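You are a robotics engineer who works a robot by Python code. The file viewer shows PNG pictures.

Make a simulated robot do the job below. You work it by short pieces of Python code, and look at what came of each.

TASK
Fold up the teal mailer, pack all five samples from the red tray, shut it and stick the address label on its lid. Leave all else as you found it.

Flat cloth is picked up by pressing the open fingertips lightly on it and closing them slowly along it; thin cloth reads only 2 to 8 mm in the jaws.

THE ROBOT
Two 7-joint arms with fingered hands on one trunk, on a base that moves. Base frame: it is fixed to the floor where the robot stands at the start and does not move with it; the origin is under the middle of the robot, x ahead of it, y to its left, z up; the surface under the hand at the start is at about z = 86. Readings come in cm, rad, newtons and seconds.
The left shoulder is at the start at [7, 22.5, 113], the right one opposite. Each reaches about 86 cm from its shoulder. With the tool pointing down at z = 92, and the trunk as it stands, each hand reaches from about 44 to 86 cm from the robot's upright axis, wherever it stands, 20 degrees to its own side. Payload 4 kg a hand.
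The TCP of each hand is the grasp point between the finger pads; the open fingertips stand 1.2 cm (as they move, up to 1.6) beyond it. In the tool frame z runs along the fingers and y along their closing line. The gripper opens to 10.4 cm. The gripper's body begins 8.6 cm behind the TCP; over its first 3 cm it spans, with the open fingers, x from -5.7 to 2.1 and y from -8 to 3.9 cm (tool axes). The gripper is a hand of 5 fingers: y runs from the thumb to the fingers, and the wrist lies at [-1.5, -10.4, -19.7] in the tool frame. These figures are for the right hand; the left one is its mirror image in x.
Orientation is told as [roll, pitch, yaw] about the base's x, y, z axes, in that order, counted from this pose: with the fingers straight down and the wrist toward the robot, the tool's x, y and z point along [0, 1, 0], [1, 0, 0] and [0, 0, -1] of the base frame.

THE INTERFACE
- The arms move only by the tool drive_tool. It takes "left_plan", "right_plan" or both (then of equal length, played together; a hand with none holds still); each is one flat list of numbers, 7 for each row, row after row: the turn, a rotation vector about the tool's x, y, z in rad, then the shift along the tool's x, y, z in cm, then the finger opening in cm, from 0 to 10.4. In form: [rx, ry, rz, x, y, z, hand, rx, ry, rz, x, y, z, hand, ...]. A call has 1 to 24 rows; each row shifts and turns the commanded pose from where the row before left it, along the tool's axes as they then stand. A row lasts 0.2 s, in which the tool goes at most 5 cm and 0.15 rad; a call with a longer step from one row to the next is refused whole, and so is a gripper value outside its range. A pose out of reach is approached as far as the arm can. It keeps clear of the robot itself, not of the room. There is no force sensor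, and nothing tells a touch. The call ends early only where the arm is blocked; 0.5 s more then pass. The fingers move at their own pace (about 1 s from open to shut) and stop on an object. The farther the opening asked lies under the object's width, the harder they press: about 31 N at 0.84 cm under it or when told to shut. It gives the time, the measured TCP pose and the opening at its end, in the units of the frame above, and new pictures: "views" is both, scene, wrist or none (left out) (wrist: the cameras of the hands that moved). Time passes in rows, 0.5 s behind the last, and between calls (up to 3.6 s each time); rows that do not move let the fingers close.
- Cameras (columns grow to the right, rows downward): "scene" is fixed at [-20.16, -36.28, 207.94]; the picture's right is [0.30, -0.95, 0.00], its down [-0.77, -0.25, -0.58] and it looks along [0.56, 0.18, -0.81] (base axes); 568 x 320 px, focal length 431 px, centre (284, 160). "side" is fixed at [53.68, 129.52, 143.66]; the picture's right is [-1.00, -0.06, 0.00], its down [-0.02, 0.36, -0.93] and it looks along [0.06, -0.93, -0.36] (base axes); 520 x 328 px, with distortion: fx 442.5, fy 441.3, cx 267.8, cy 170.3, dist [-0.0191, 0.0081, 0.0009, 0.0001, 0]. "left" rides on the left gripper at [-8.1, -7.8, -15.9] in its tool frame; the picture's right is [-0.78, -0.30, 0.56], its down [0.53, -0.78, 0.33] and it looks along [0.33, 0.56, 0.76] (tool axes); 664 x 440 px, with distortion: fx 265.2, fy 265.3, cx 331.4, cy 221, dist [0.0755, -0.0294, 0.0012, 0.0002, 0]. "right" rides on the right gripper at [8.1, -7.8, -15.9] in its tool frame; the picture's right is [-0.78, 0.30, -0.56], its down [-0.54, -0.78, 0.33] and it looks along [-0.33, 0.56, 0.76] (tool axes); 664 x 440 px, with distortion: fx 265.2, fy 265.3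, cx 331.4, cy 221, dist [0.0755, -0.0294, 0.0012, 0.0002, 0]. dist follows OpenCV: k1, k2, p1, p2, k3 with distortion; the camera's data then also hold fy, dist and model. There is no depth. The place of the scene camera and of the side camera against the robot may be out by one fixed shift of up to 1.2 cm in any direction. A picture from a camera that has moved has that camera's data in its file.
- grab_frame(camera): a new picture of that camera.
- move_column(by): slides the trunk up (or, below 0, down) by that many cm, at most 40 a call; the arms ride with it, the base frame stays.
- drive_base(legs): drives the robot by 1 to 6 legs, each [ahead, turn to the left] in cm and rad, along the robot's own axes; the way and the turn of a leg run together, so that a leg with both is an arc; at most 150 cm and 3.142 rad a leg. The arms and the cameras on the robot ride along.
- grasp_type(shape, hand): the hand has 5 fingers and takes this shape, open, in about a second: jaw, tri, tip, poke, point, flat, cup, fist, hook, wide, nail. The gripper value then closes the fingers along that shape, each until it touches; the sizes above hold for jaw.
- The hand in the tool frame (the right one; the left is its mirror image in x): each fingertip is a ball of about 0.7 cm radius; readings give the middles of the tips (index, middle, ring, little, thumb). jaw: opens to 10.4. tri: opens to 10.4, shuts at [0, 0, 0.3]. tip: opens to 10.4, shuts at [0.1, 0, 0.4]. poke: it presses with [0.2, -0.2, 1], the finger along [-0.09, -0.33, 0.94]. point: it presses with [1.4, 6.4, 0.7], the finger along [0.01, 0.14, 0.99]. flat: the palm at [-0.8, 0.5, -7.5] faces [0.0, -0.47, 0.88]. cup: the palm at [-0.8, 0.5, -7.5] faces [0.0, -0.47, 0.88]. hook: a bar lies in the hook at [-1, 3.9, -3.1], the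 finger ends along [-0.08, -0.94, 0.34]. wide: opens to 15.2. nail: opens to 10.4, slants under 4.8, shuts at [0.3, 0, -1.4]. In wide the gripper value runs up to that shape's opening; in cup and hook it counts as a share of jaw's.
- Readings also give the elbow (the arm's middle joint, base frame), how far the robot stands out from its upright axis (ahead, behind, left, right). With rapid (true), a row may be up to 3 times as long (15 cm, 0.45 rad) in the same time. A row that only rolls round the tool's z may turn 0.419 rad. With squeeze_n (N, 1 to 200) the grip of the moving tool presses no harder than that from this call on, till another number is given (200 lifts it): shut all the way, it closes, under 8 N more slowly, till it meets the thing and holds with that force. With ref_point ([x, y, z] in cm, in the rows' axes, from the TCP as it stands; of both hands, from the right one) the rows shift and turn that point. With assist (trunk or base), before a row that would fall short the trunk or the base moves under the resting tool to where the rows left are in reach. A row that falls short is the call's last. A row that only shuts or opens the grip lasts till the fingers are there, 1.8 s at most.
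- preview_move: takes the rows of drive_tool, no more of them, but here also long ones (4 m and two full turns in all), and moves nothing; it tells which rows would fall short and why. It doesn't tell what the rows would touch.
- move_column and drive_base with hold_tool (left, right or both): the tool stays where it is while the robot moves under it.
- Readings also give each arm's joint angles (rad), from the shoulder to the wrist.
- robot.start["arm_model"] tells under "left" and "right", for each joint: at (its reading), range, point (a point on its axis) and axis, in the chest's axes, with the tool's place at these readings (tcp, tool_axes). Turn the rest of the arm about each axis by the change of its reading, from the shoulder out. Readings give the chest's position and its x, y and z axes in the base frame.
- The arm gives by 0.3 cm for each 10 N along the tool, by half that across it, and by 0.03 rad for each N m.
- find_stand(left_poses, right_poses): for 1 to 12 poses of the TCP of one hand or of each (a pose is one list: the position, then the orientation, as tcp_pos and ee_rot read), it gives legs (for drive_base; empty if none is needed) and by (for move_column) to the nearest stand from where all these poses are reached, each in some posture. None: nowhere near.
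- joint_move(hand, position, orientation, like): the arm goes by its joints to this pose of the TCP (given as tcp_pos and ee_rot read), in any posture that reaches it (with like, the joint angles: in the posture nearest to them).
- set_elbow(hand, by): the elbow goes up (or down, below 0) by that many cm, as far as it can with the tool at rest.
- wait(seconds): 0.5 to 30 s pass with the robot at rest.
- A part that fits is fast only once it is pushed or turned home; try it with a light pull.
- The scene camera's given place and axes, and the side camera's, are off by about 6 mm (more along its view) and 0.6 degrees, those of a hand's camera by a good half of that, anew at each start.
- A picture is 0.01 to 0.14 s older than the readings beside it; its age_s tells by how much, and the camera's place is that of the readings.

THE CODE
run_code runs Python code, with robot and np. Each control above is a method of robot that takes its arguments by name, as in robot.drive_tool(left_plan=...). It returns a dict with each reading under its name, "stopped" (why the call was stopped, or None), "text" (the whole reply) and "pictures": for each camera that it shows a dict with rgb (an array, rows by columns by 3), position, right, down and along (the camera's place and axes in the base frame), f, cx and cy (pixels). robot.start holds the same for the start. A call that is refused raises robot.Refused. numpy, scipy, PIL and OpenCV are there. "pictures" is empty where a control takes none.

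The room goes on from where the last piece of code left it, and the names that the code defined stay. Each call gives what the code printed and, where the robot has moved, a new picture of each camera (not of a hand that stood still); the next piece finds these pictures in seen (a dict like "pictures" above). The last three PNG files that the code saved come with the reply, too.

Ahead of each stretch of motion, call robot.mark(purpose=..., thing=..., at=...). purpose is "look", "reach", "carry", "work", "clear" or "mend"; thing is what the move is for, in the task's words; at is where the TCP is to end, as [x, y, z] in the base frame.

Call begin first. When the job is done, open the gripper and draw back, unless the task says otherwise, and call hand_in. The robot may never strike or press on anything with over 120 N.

Request:
begin()

```text
The code runs in /workdir/runs/start0.
time_s: 0.0
left_tcp_pos: [58.03, 7.72, 115.44]
left_ee_rot: [0.0, 0.0, 0.0]
left_gripper_width: 10.37
left_shape: jaw
left_fingertips: [[-0.54, 5.83, 0.26], [1.11, 5.91, 0.44], [2.83, 6.02, -0.07], [4.35, 5.73, -1.84], [0.03, -5.9, 0.17]]
left_joint angles: [1.552, 0.276, -0.801, 1.569, 0.853, -2.011, 0.867]
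left_elbow: [39.21, 30.17, 113.71]
right_tcp_pos: [39.15, -32.15, 104.91]
right_ee_rot: [-0.002, 0.001, 0.0]
right_gripper_width: 10.34
right_shape: jaw
right_fingertips: [[0.59, 5.77, 0.33], [-1.17, 5.91, 0.39], [-2.76, 5.88, -0.02], [-4.3, 5.66, -1.86], [0.04, -5.97, 0.3]]
right_joint angles: [0.346, 2.023, -0.068, 2.398, 1.599, -0.991, 0.873]
right_elbow: [4.05, -52.08, 127.13]
trunk travel left (down, up): [-62.5, 31.5]
robot x, y, heading: [0.19, -0.13, 0.001]
stands out: [65.7, 27.0, 37.7, 60.3]
chest position: [0.01, -0.09, 112.98]
chest axes: [[1.0, 0.0, -0.0002], [0.0, 1.0, 0.0001], [0.0002, -0.0001, 1.0]]
at 0 s; pictures: scene, right, left, side
```

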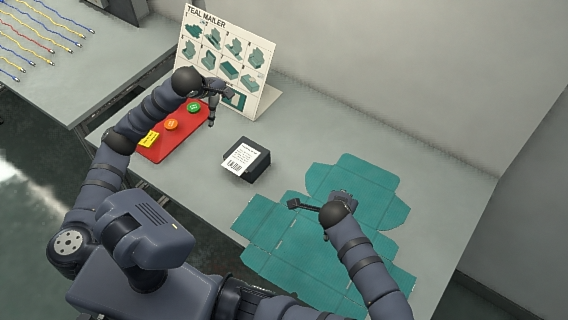

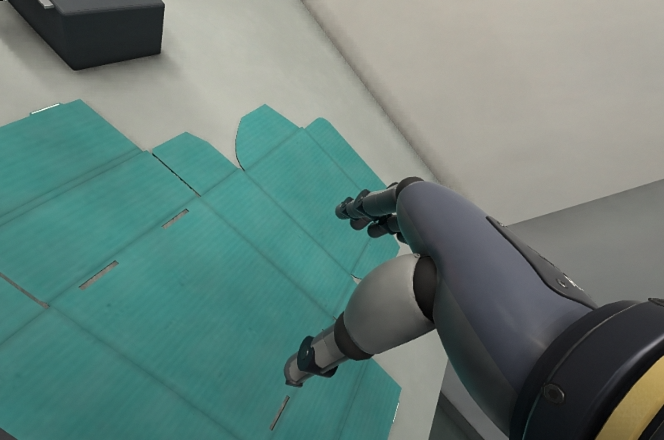

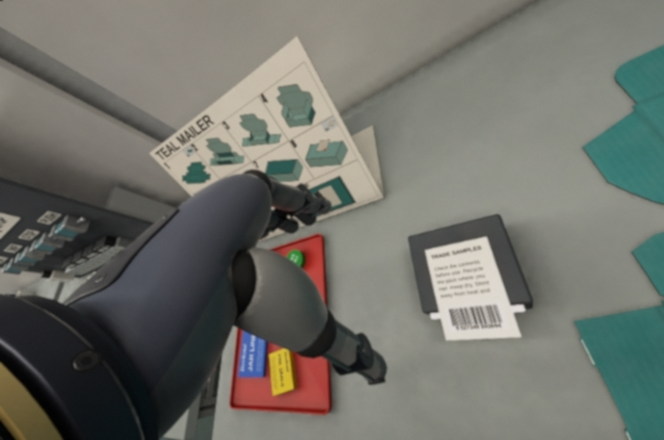

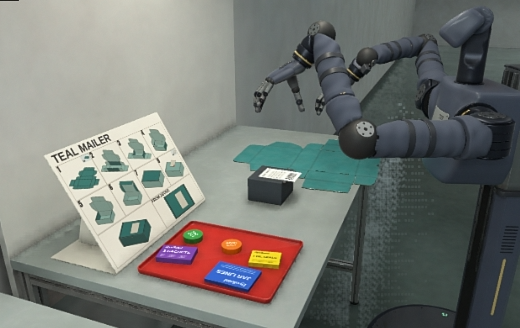

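```python
import numpy as np, cv2, json
from PIL import Image
S=robot.start
print(S.keys())
for k,v in S['pictures'].items():
    print(k,{a:(b if a!='rgb' else b.shape) for a,b in v.items()})
print(json.dumps(S['arm_model'],default=str))
def save(name,img,box=None,s=3):
    im=Image.fromarray(np.asarray(img).astype(np.uint8))
    if box: im=im.crop(box)
    im=im.resize((int(im.width*s),int(im.height*s)),Image.LANCZOS); im.save(name)
P=S['pictures']
save('a.png',P['side']['rgb'],(30,100,230,290),6)
save('b.png',P['scene']['rgb'],None,3)
save('c.png',P['left']['rgb'],(130,20,400,250),5)
```

```text
dict_keys(['stopped', 'text', 'time_s', 'left_tcp_pos', 'left_ee_rot', 'left_gripper_width', 'left_shape', 'left_fingertips', 'left_joint angles', 'left_elbow', 'right_tcp_pos', 'right_ee_rot', 'right_gripper_width', 'right_shape', 'right_fingertips', 'right_joint angles', 'right_elbow', 'trunk travel left (down, up)', 'robot x, y, heading', 'stands out', 'chest position', 'chest axes', 'pictures', 'arm_model'])
scene {'position': array([-20.16, -36.28, 207.94]), 'right': array([ 0.3045, -0.9525,  0.    ]), 'down': array([-0.7736, -0.2473, -0.5833]), 'along': array([ 0.5556,  0.1776, -0.8122]), 'f': 431.0, 'cx': 284.0, 'cy': 160.0, 'age_s': 0.106, 'rgb': (320, 568, 3)}
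right {'position': array([ 31.39, -23.82, 120.8 ]), 'right': array([ 0.2977, -0.7758,  0.5563]), 'down': array([-0.7756, -0.5363, -0.3327]), 'along': array([ 0.5565, -0.3324, -0.7614]), 'f': 265.2, 'cx': 331.4, 'cy': 221.0, 'fy': 265.3, 'dist': array([ 0.0755, -0.0294,  0.0012,  0.0002,  0.    ]), 'model': 'radial', 'age_s': 0.024, 'rgb': (440, 664, 3)}
left {'position': array([ 50.17,  -0.48, 131.28]), 'right': array([-0.2957, -0.7765, -0.5564]), 'down': array([-0.7775,  0.5341, -0.3322]), 'along': array([ 0.5552,  0.3344, -0.7616]), 'f': 265.2, 'cx': 331.4, 'cy': 221.0, 'fy': 265.3, 'dist': array([ 0.0755, -0.0294,  0.0012,  0.0002,  0.    ]), 'model': 'radial', 'age_s': 0.023, 'rgb': (440, 664, 3)}
side {'position': array([ 53.68, 129.52, 143.66]), 'right': array([-0.9981, -0.0612,  0.    ]), 'down': array([-0.0219,  0.3569, -0.9339]), 'along': array([ 0.0571, -0.9321, -0.3576]), 'f': 442.5, 'cx': 267.8, 'cy': 170.3, 'fy': 441.3, 'dist': array([-0.0191,  0.0081,  0.0009,  0.0001,  0.    ]), 'model': 'radial', 'age_s': 0.106, 'rgb': (328, 520, 3)}
{"left": {"at": [1.55107, 0.27594, -0.80146, 1.5687, 0.85347, -2.0101, 0.86795], "range": [[-1.15192, 2.96706], [-0.40143, 2.56563], [-2.56563, 2.56563], [0.03491, 2.51327], [-2.86234, 2.86234], [-2.00713, 2.00713], [-3.00197, 3.00197]], "point": [[6.98, 15.51, 0.01], [6.98, 22.51, 0.01], [16.51, 25.21, -0.18], [39.15, 30.12, 0.77], [43.17, 23.82, 7.59], [47.62, 9.26, 22.17], [50.93, 9.26, 17.78]], "axis": [[0.0, -1.0, 0.0001], [0.0195, 0.0001, 0.9998], [-0.962, -0.2724, 0.0188], [0.1755, -0.6695, -0.7218], [-0.2113, 0.6905, -0.6918], [-0.6093, -0.6465, -0.4592], [-0.6019, 0.0, 0.7986]], "slides": [false, false, false, false, false, false, false], "tcp": [58.07, 7.76, 2.45], "tool_axes": [[-0.0001, 1.0, -0.0001], [1.0, 0.0001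, 0.0001], [0.0001, -0.0001, -1.0]]}, "right": {"at": [0.34575, 2.02353, -0.06754, 2.39843, 1.59855, -0.99205, 0.87336], "range": [[-1.15192, 2.96706], [-0.40143, 2.56563], [-2.56563, 2.56563], [0.03491, 2.51327], [-2.86234, 2.86234], [-2.00713, 2.00713], [-3.00197, 3.00197]], "point": [[6.98, -15.49, 0.01], [6.98, -22.49, 0.01], [5.51, -31.39, 4.09], [4.01, -52.22, 14.16], [12.74, -47.11, 14.01], [28.72, -33.57, 11.63], [32.03, -33.57, 7.24]], "axis": [[0.0, -1.0, 0.0001], [-0.9408, 0.0, -0.339], [-0.1483, -0.8992, 0.4117], [-0.2407, 0.4366, 0.8669], [0.7582, 0.6422, -0.1129], [0.6124, -0.642, 0.4613], [0.602, 0.0005, -0.7985]], "slides": [false, false, false, false, false, false, false], "tcp": [39.17, -32.06, -8.09], "tool_axes": [[-0.0006, 1.0, 0.0002], [1.0, 0.0006, 0.0002], [0.0002, 0.0002, -1.0]]}}
at 0 s; pictures: a.png, b.png, c.png
```

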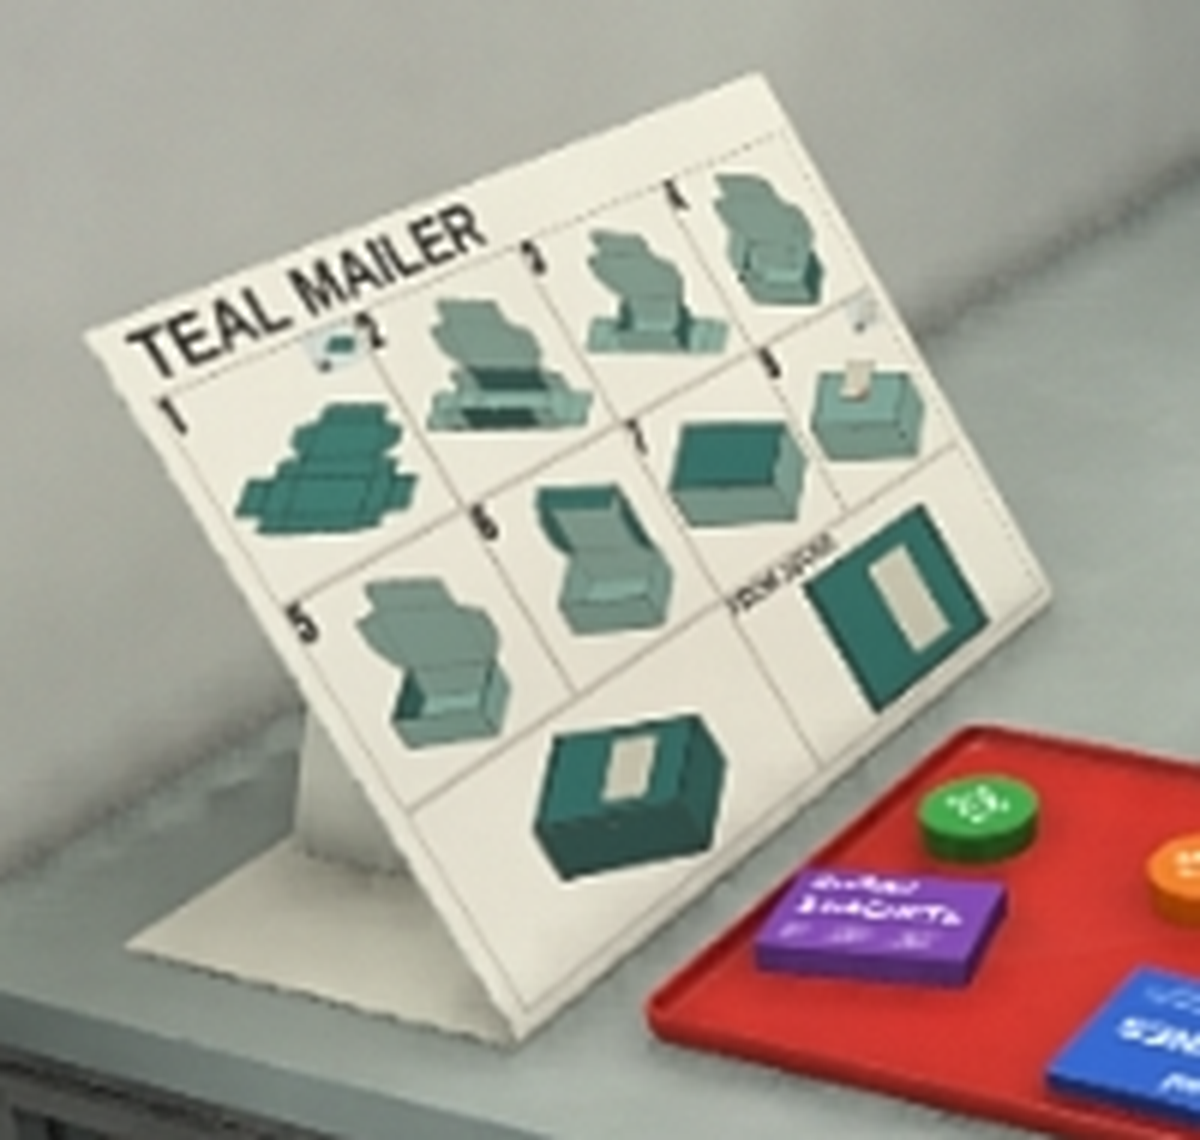

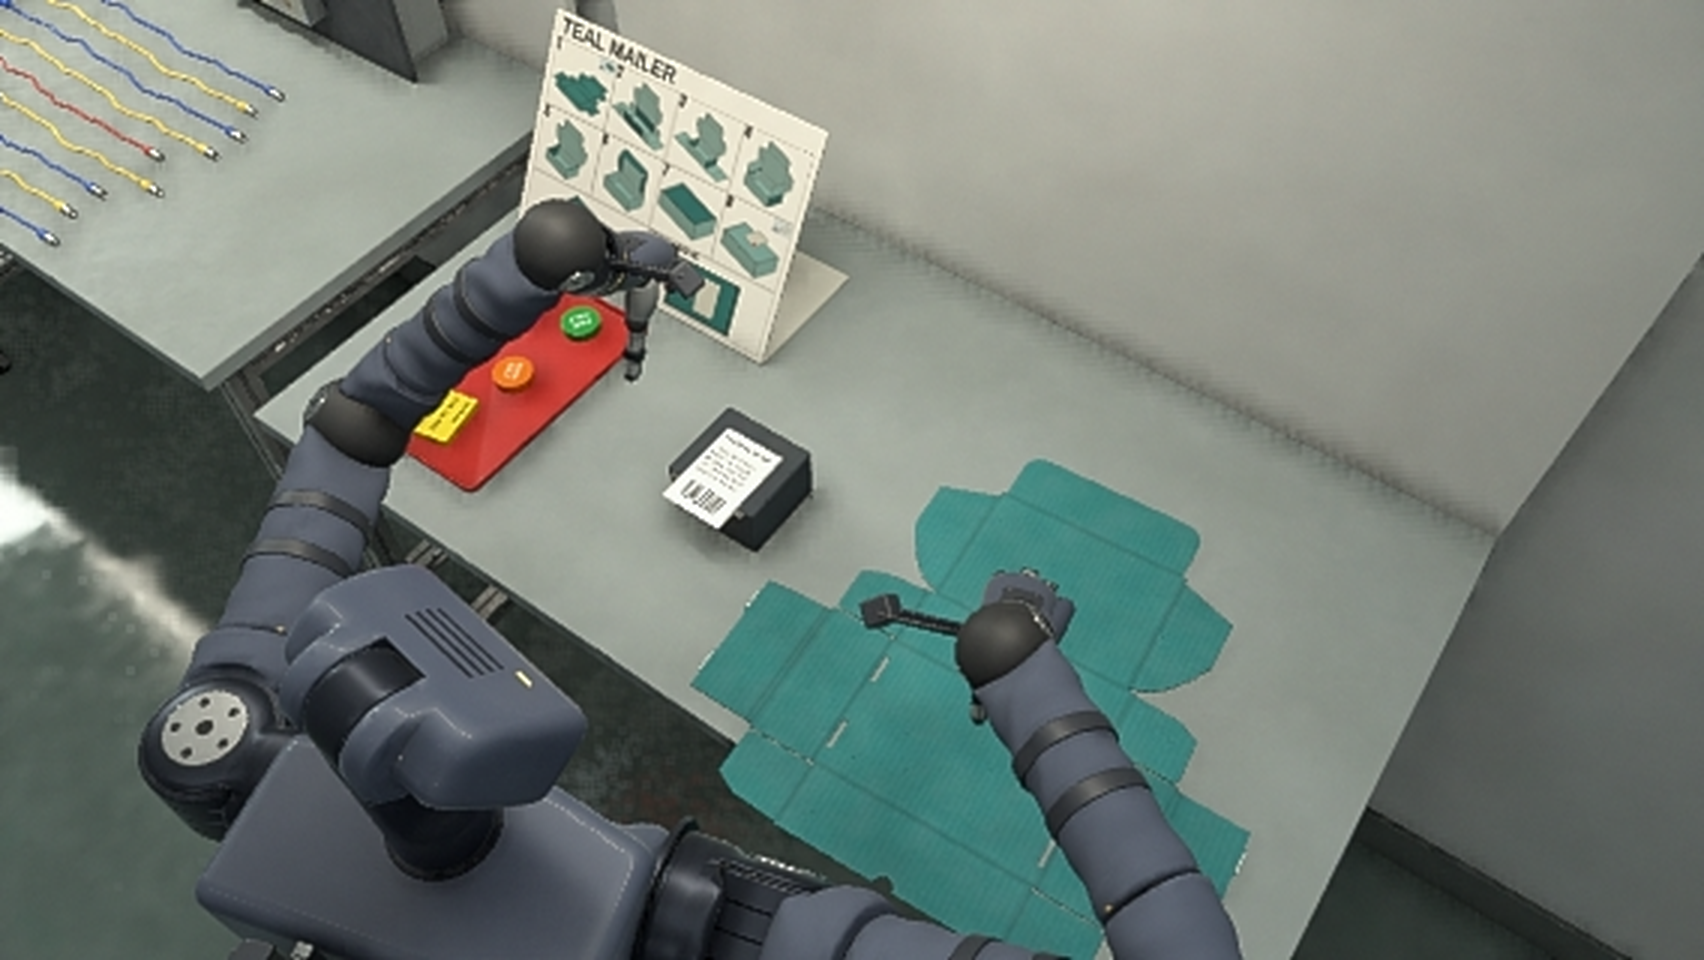

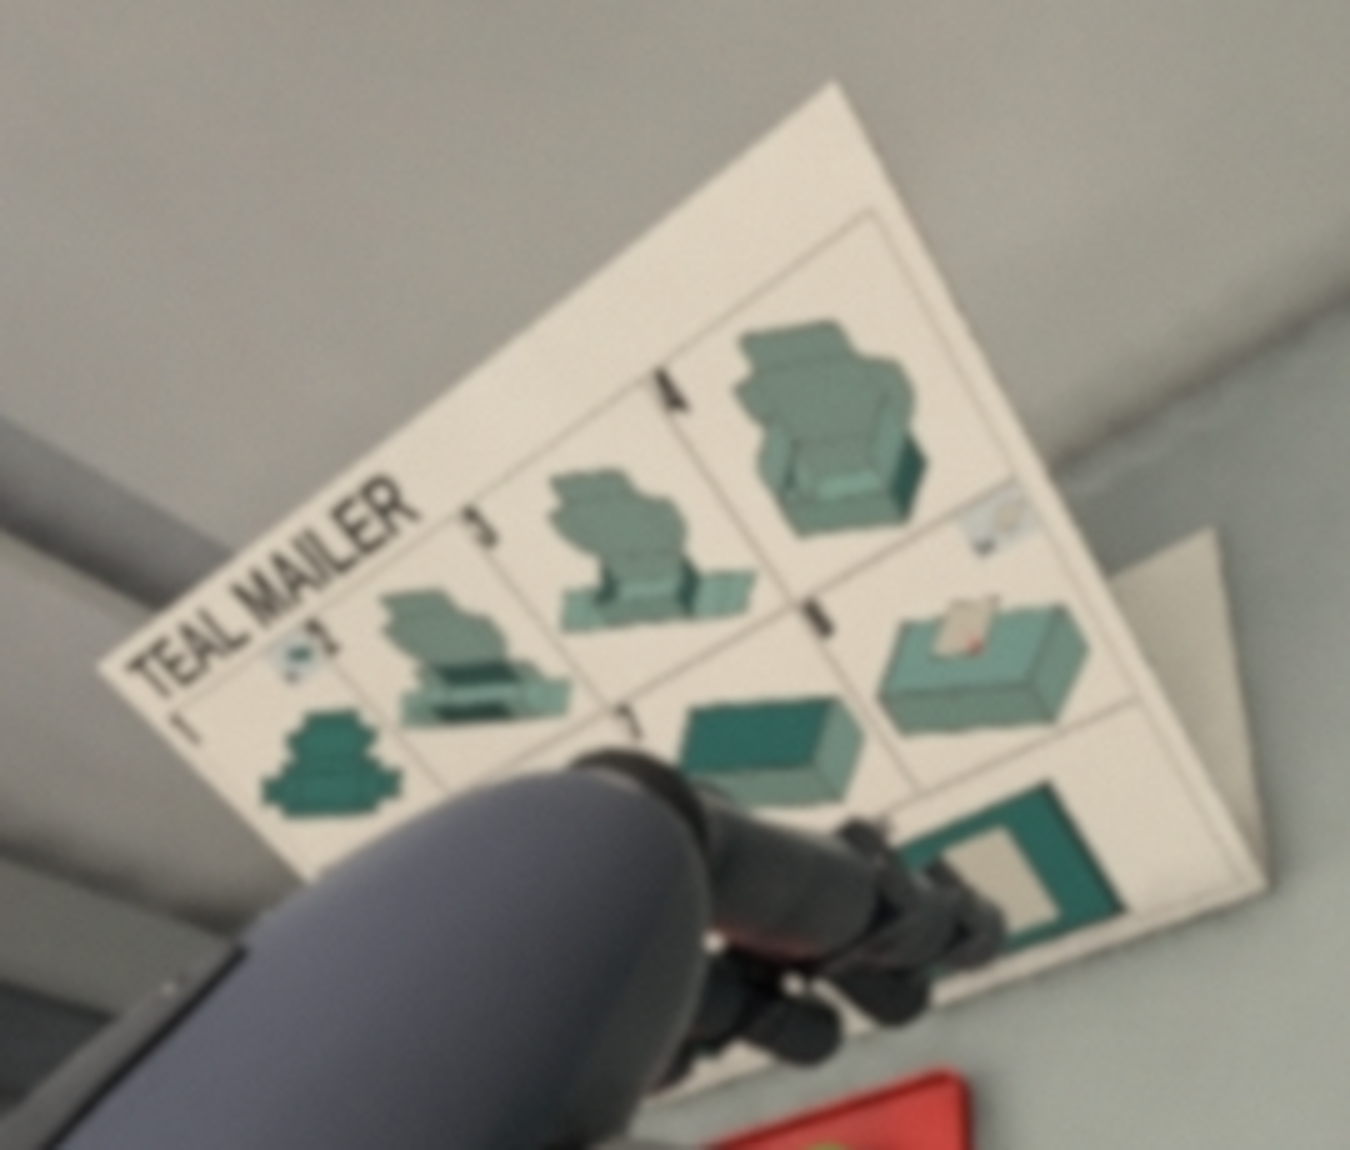

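```python
def proj(c,X):
    X=np.asarray(X,float); d=X-c['position']
    z=d@c['along']; x=d@c['right']/z; y=d@c['down']/z
    if 'dist' in c:
        k1,k2,p1,p2,k3=c['dist']; r2=x*x+y*y
        r2c=np.minimum(r2,2.6)
        f=1+k1*r2c+k2*r2c**2+k3*r2c**3
        x,y=x*f+2*p1*x*y+p2*(r2+2*x*x), y*f+p1*(r2+2*y*y)+2*p2*x*y
    u=c['cx']+c['f']*x; v=c['cy']+c.get('fy',c['f'])*y
    u=np.where(z>0,u,-1e4)
    return np.stack([u,v],-1)
def ray(c,uv):
    u,v=uv
    x=(u-c['cx'])/c['f']; y=(v-c['cy'])/c.get('fy',c['f'])
    if 'dist' in c:
        k1,k2,p1,p2,k3=c['dist']; x0,y0=x,y
        for i in range(30):
            r2=x*x+y*y; f=1+k1*r2+k2*r2**2+k3*r2**3
            x=(x0-2*p1*x*y-p2*(r2+2*x*x))/f; y=(y0-p1*(r2+2*y*y)-2*p2*x*y)/f
    d=c['along']+x*c['right']+y*c['down']
    return d/np.linalg.norm(d)
def onz(c,uv,z):
    d=ray(c,uv); return c['position']+d*(z-c['position'][2])/d[2]
def tri(*obs):
    A=np.zeros((3,3));b=np.zeros(3)
    for c,uv in obs:
        d=ray(c,uv);M=np.eye(3)-np.outer(d,d);A+=M;b+=M@c['position']
    X=np.linalg.solve(A,b)
    return X,[np.round(proj(c,X)-uv,1) for c,uv in obs]
def ortho(c,z,xr,yr,s=15,grid=5,name=None):
    # picture: up = +x, left = +y
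    xs=np.arange(xr[1],xr[0],-1/s); ys=np.arange(yr[1],yr[0],-1/s)
    Y,X=np.meshgrid(ys,xs); W=np.stack([X,Y,np.full_like(X,z)],-1)
    uv=proj(c,W).astype(np.float32)
    im=cv2.remap(np.ascontiguousarray(c['rgb']),uv[...,0],uv[...,1],cv2.INTER_CUBIC)
    if grid:
        for x in range(int(np.ceil(xr[0]/grid))*grid,int(xr[1])+1,grid):
            r=int((xr[1]-x)*s); cv2.putText(im,str(x),(2,r+4),0,0.45,(255,255,0),1)
            for y in range(int(np.ceil(yr[0]/grid))*grid,int(yr[1])+1,grid):
                cv2.drawMarker(im,(int((yr[1]-y)*s),r),(255,0,0),0,5,1)
        for y in range(int(np.ceil(yr[0]/grid))*grid,int(yr[1])+1,grid):
            cv2.putText(im,str(y),(int((yr[1]-y)*s)-10,12),0,0.45,(255,255,0),1)
    if name: Image.fromarray(im).save(name)
    return im
ortho(P['scene'],86,(10,100),(-80,50),11,name='a.png')
ortho(P['right'],86,(15,85),(-70,0),16,name='b.png')
ortho(P['left'],86,(20,100),(-45,45),12,name='c.png')
```

```text
at 0 s; pictures: a.png, b.png, c.png
```

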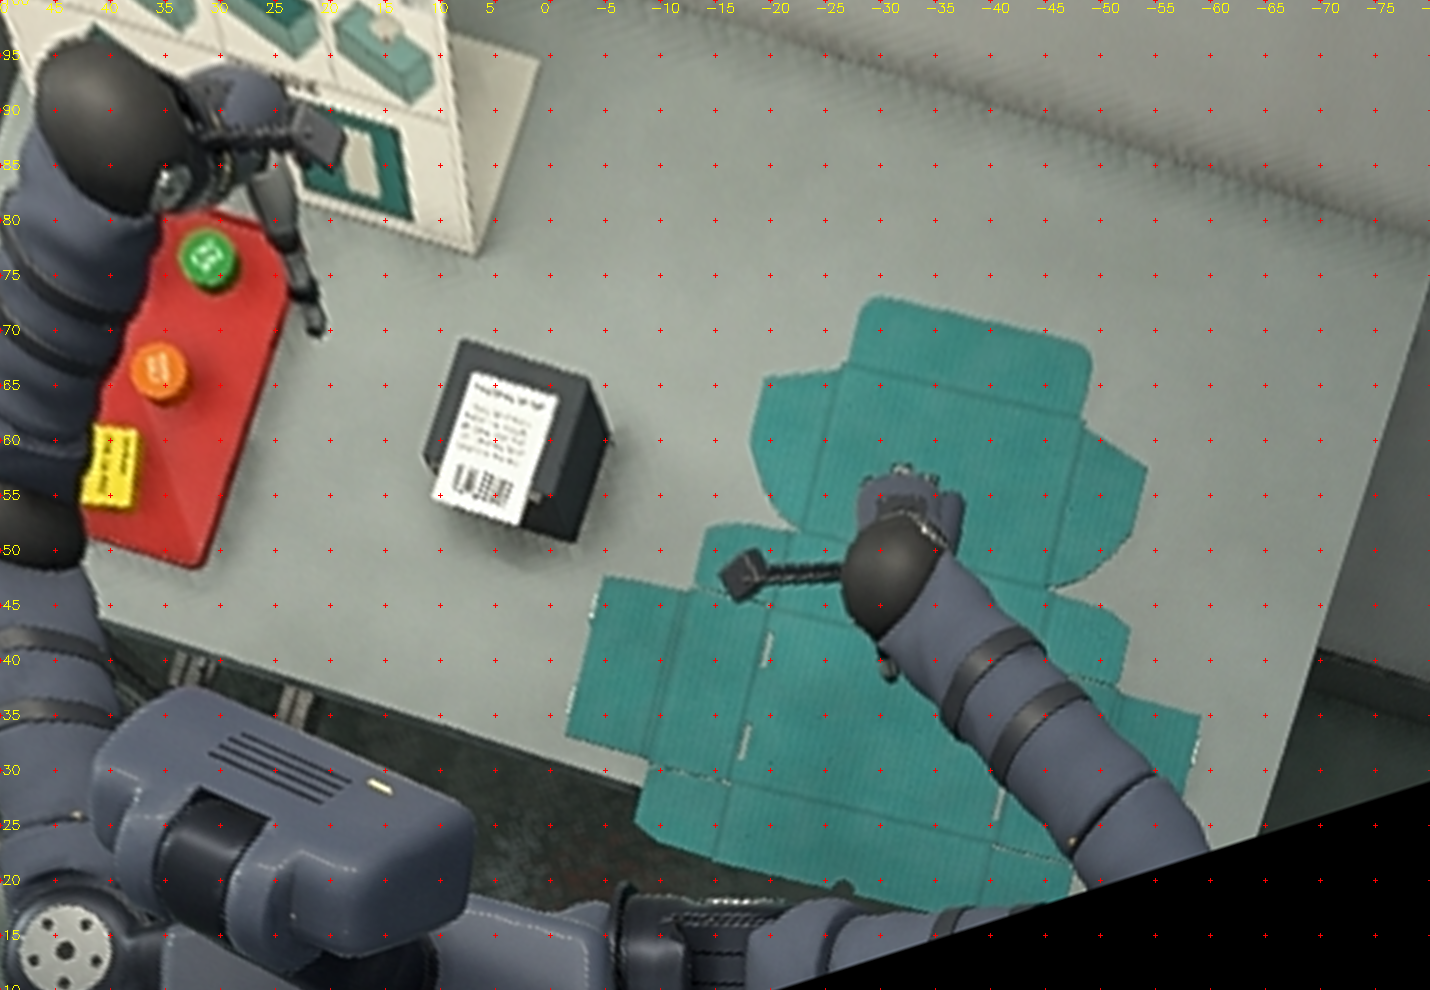

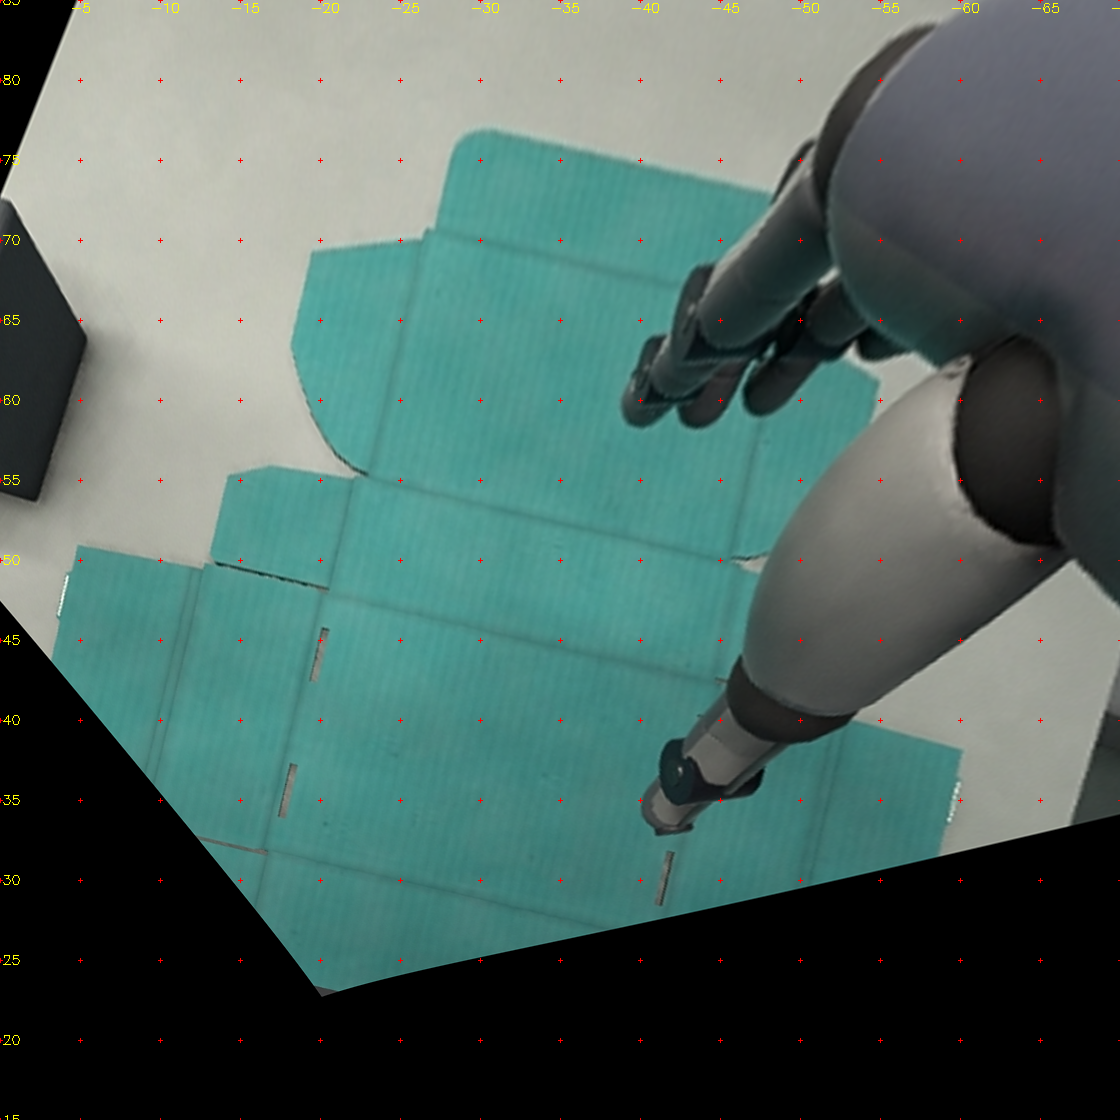

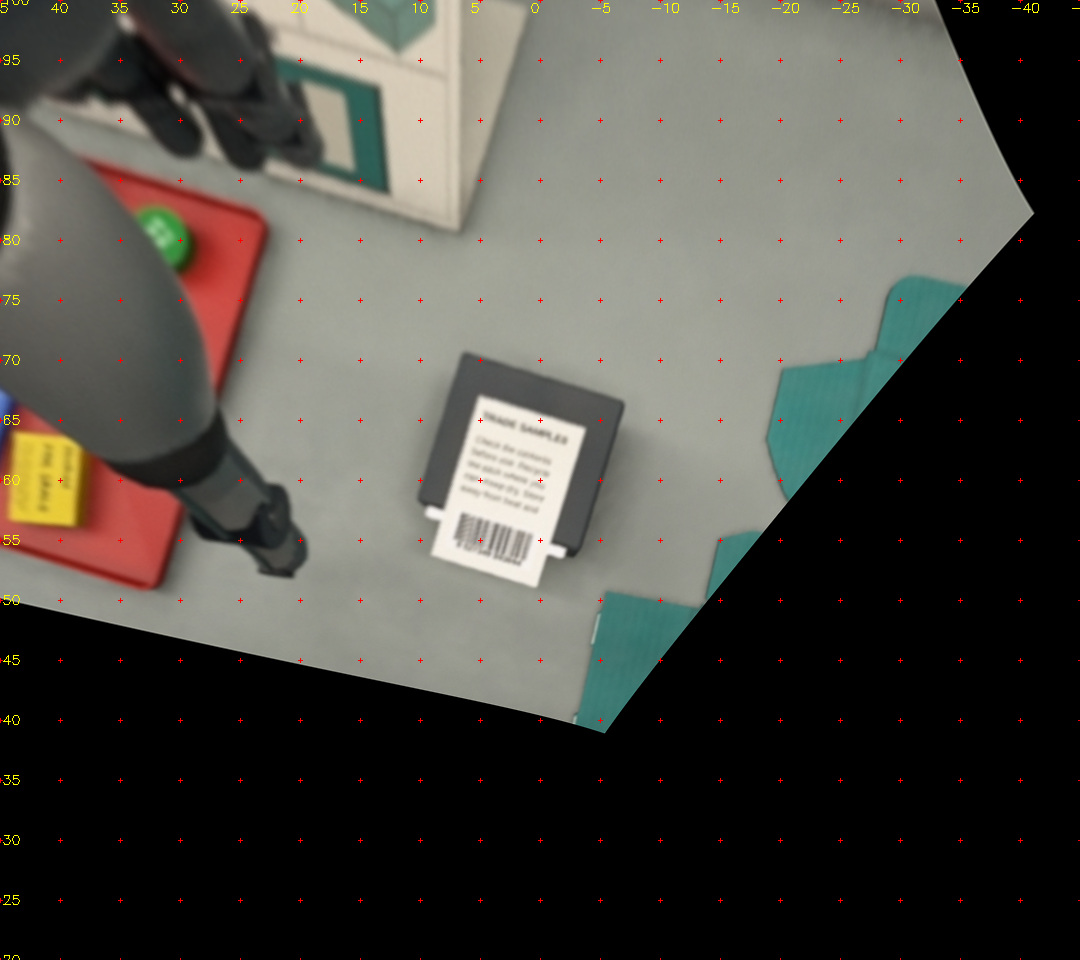

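```python
def avg(cam,n=6):
    fr=[robot.grab_frame(camera=cam) for i in range(n)]
    cs=[f['pictures'][cam] for f in fr]
    c=dict(cs[-1]); c['rgb']=np.mean([k['rgb'].astype(float) for k in cs],0).round().astype(np.uint8)
    return c
r=robot.grab_frame(camera='side'); print(r.keys(), r['text'][:300])
A={k:avg(k) for k in ['side','scene','left','right']}
def rect(img,pts,w,h):
    M=cv2.getPerspectiveTransform(np.float32(pts),np.float32([[0,0],[w,0],[w,h],[0,h]]))
    return cv2.warpPerspective(np.ascontiguousarray(img),M,(w,h),flags=cv2.INTER_LANCZOS4)
side_pts=[(30+85/6,100+335/6),(30+760/6,100+72/6),(30+1055/6,100+595/6),(30+520/6,100+1040/6)]
Image.fromarray(rect(A['side']['rgb'],side_pts,1300,1000)).save('a.png')
save('b.png',A['side']['rgb'],(220,120,400,220),8)
save('c.png',A['right']['rgb'],None,2.4)
```

```text
dict_keys(['stopped', 'text', 'taken', 'pictures']) taken
at 0 s; pictures: a.png, b.png, c.png
```

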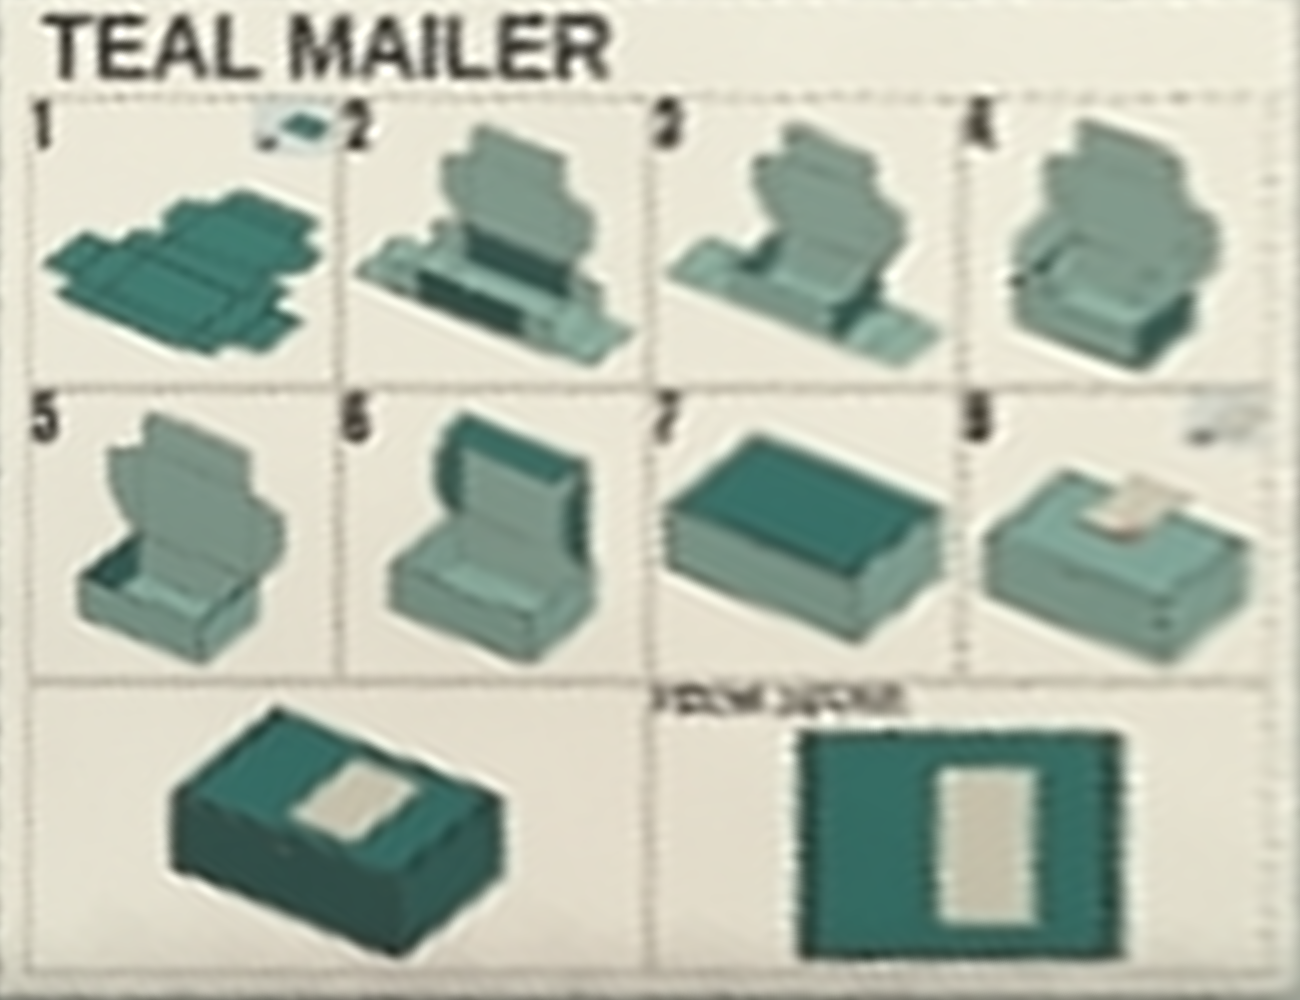

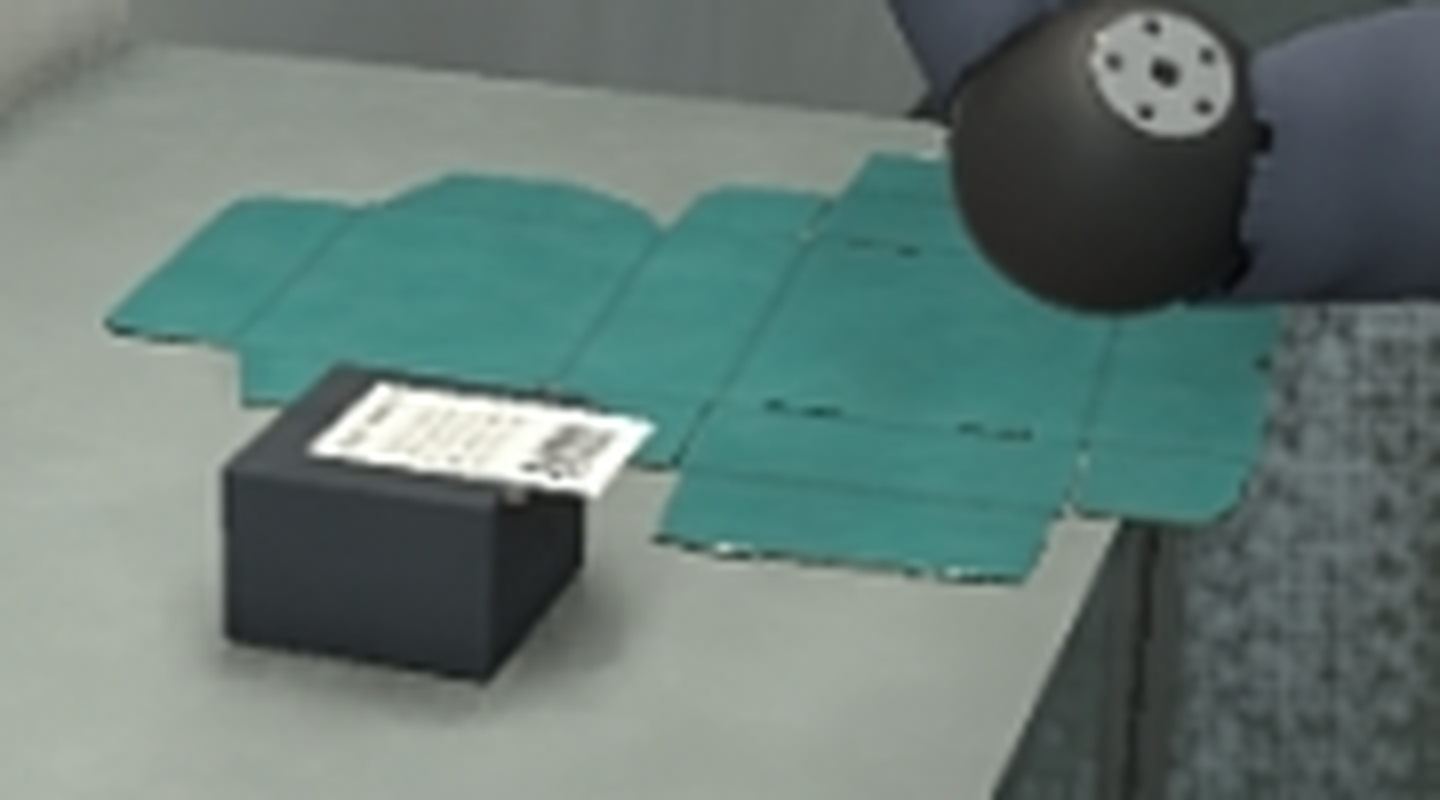

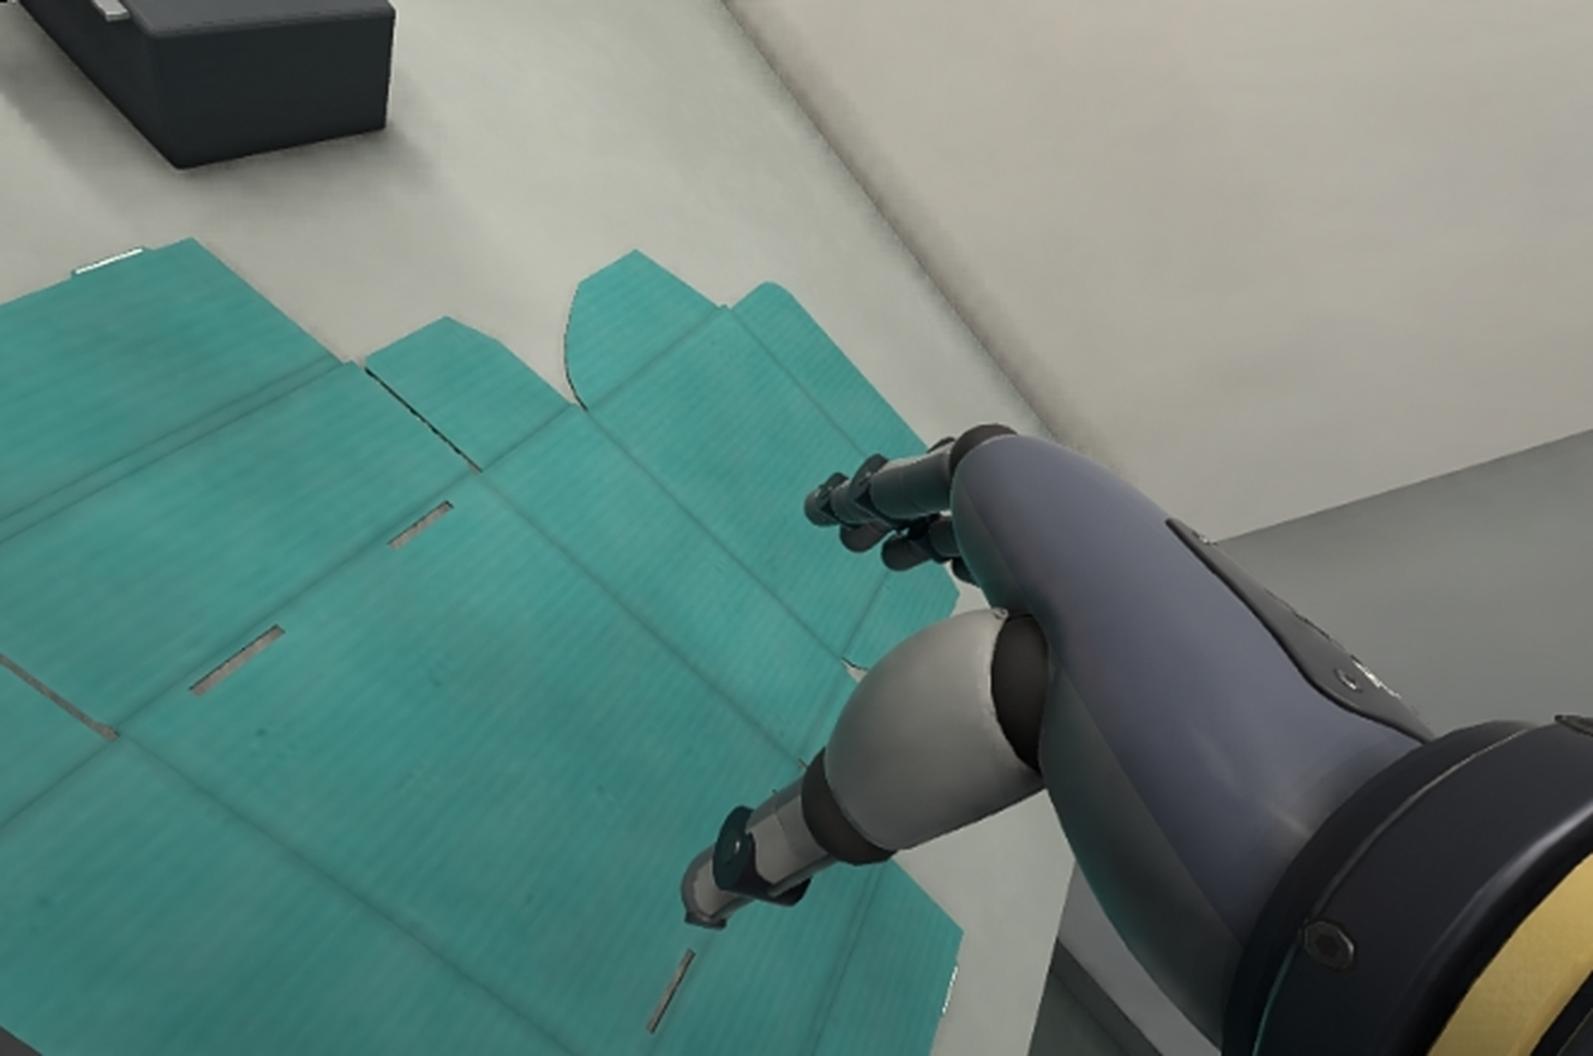

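```python
def crop(name,c,box,s,step=20,pts=None,lines=None):
    img=c['rgb'] if isinstance(c,dict) else c
    x0,y0,x1,y1=box
    M=np.float32([[s,0,-x0*s],[0,s,-y0*s]])
    im=cv2.warpAffine(np.ascontiguousarray(img),M,(int((x1-x0)*s),int((y1-y0)*s)),flags=cv2.INTER_CUBIC)
    if step:
        for x in range(int(np.ceil(x0/step))*step,x1,step):
            cv2.putText(im,str(x),(int((x-x0)*s)-12,12),0,0.42,(255,255,0),1)
            for y in range(int(np.ceil(y0/step))*step,y1,step):
                cv2.drawMarker(im,(int((x-x0)*s),int((y-y0)*s)),(255,0,0),0,5,1)
        for y in range(int(np.ceil(y0/step))*step,y1,step):
            cv2.putText(im,str(y),(2,int((y-y0)*s)+4),0,0.42,(255,255,0),1)
    if pts is not None:
        for p in pts:
            u=proj(c,p); cv2.circle(im,(int((u[0]-x0)*s),int((u[1]-y0)*s)),4,(255,0,255),1,cv2.LINE_AA)
    if lines is not None:
        for L in lines:
            L=np.asarray(L,float); Q=np.concatenate([np.linspace(L[i],L[i+1],8) for i in range(len(L)-1)])
            u=proj(c,Q); 
            if (u[:,0]<-5000).any(): continue
            u=((u-[x0,y0])*s*8).astype(np.int32)
            cv2.polylines(im,[u],False,(255,255,0),1,cv2.LINE_AA,3)
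    if name: Image.fromarray(im).save(name)
    return im
def Rrpy(e):
    from scipy.spatial.transform import Rotation as Ro
    R0=np.array([[0,1,0],[1,0,0],[0,0,-1.]]).T
    return Ro.from_euler('xyz',e).as_matrix()@R0
def tips(r,h):
    R=Rrpy(r[h+'_ee_rot']); return np.array(r[h+'_tcp_pos'])+np.array(r[h+'_fingertips'])@R.T
T=list(tips(S,'left'))+list(tips(S,'right'))
crop('a.png',A['scene'],(140,100,440,320),5,pts=T)
crop('b.png',A['side'],(130,60,400,310),5,pts=T)
crop('c.png',A['left'],(260,20,664,440),3,pts=T[:5])
```

```text
at 0 s; pictures: a.png, b.png, c.png
```

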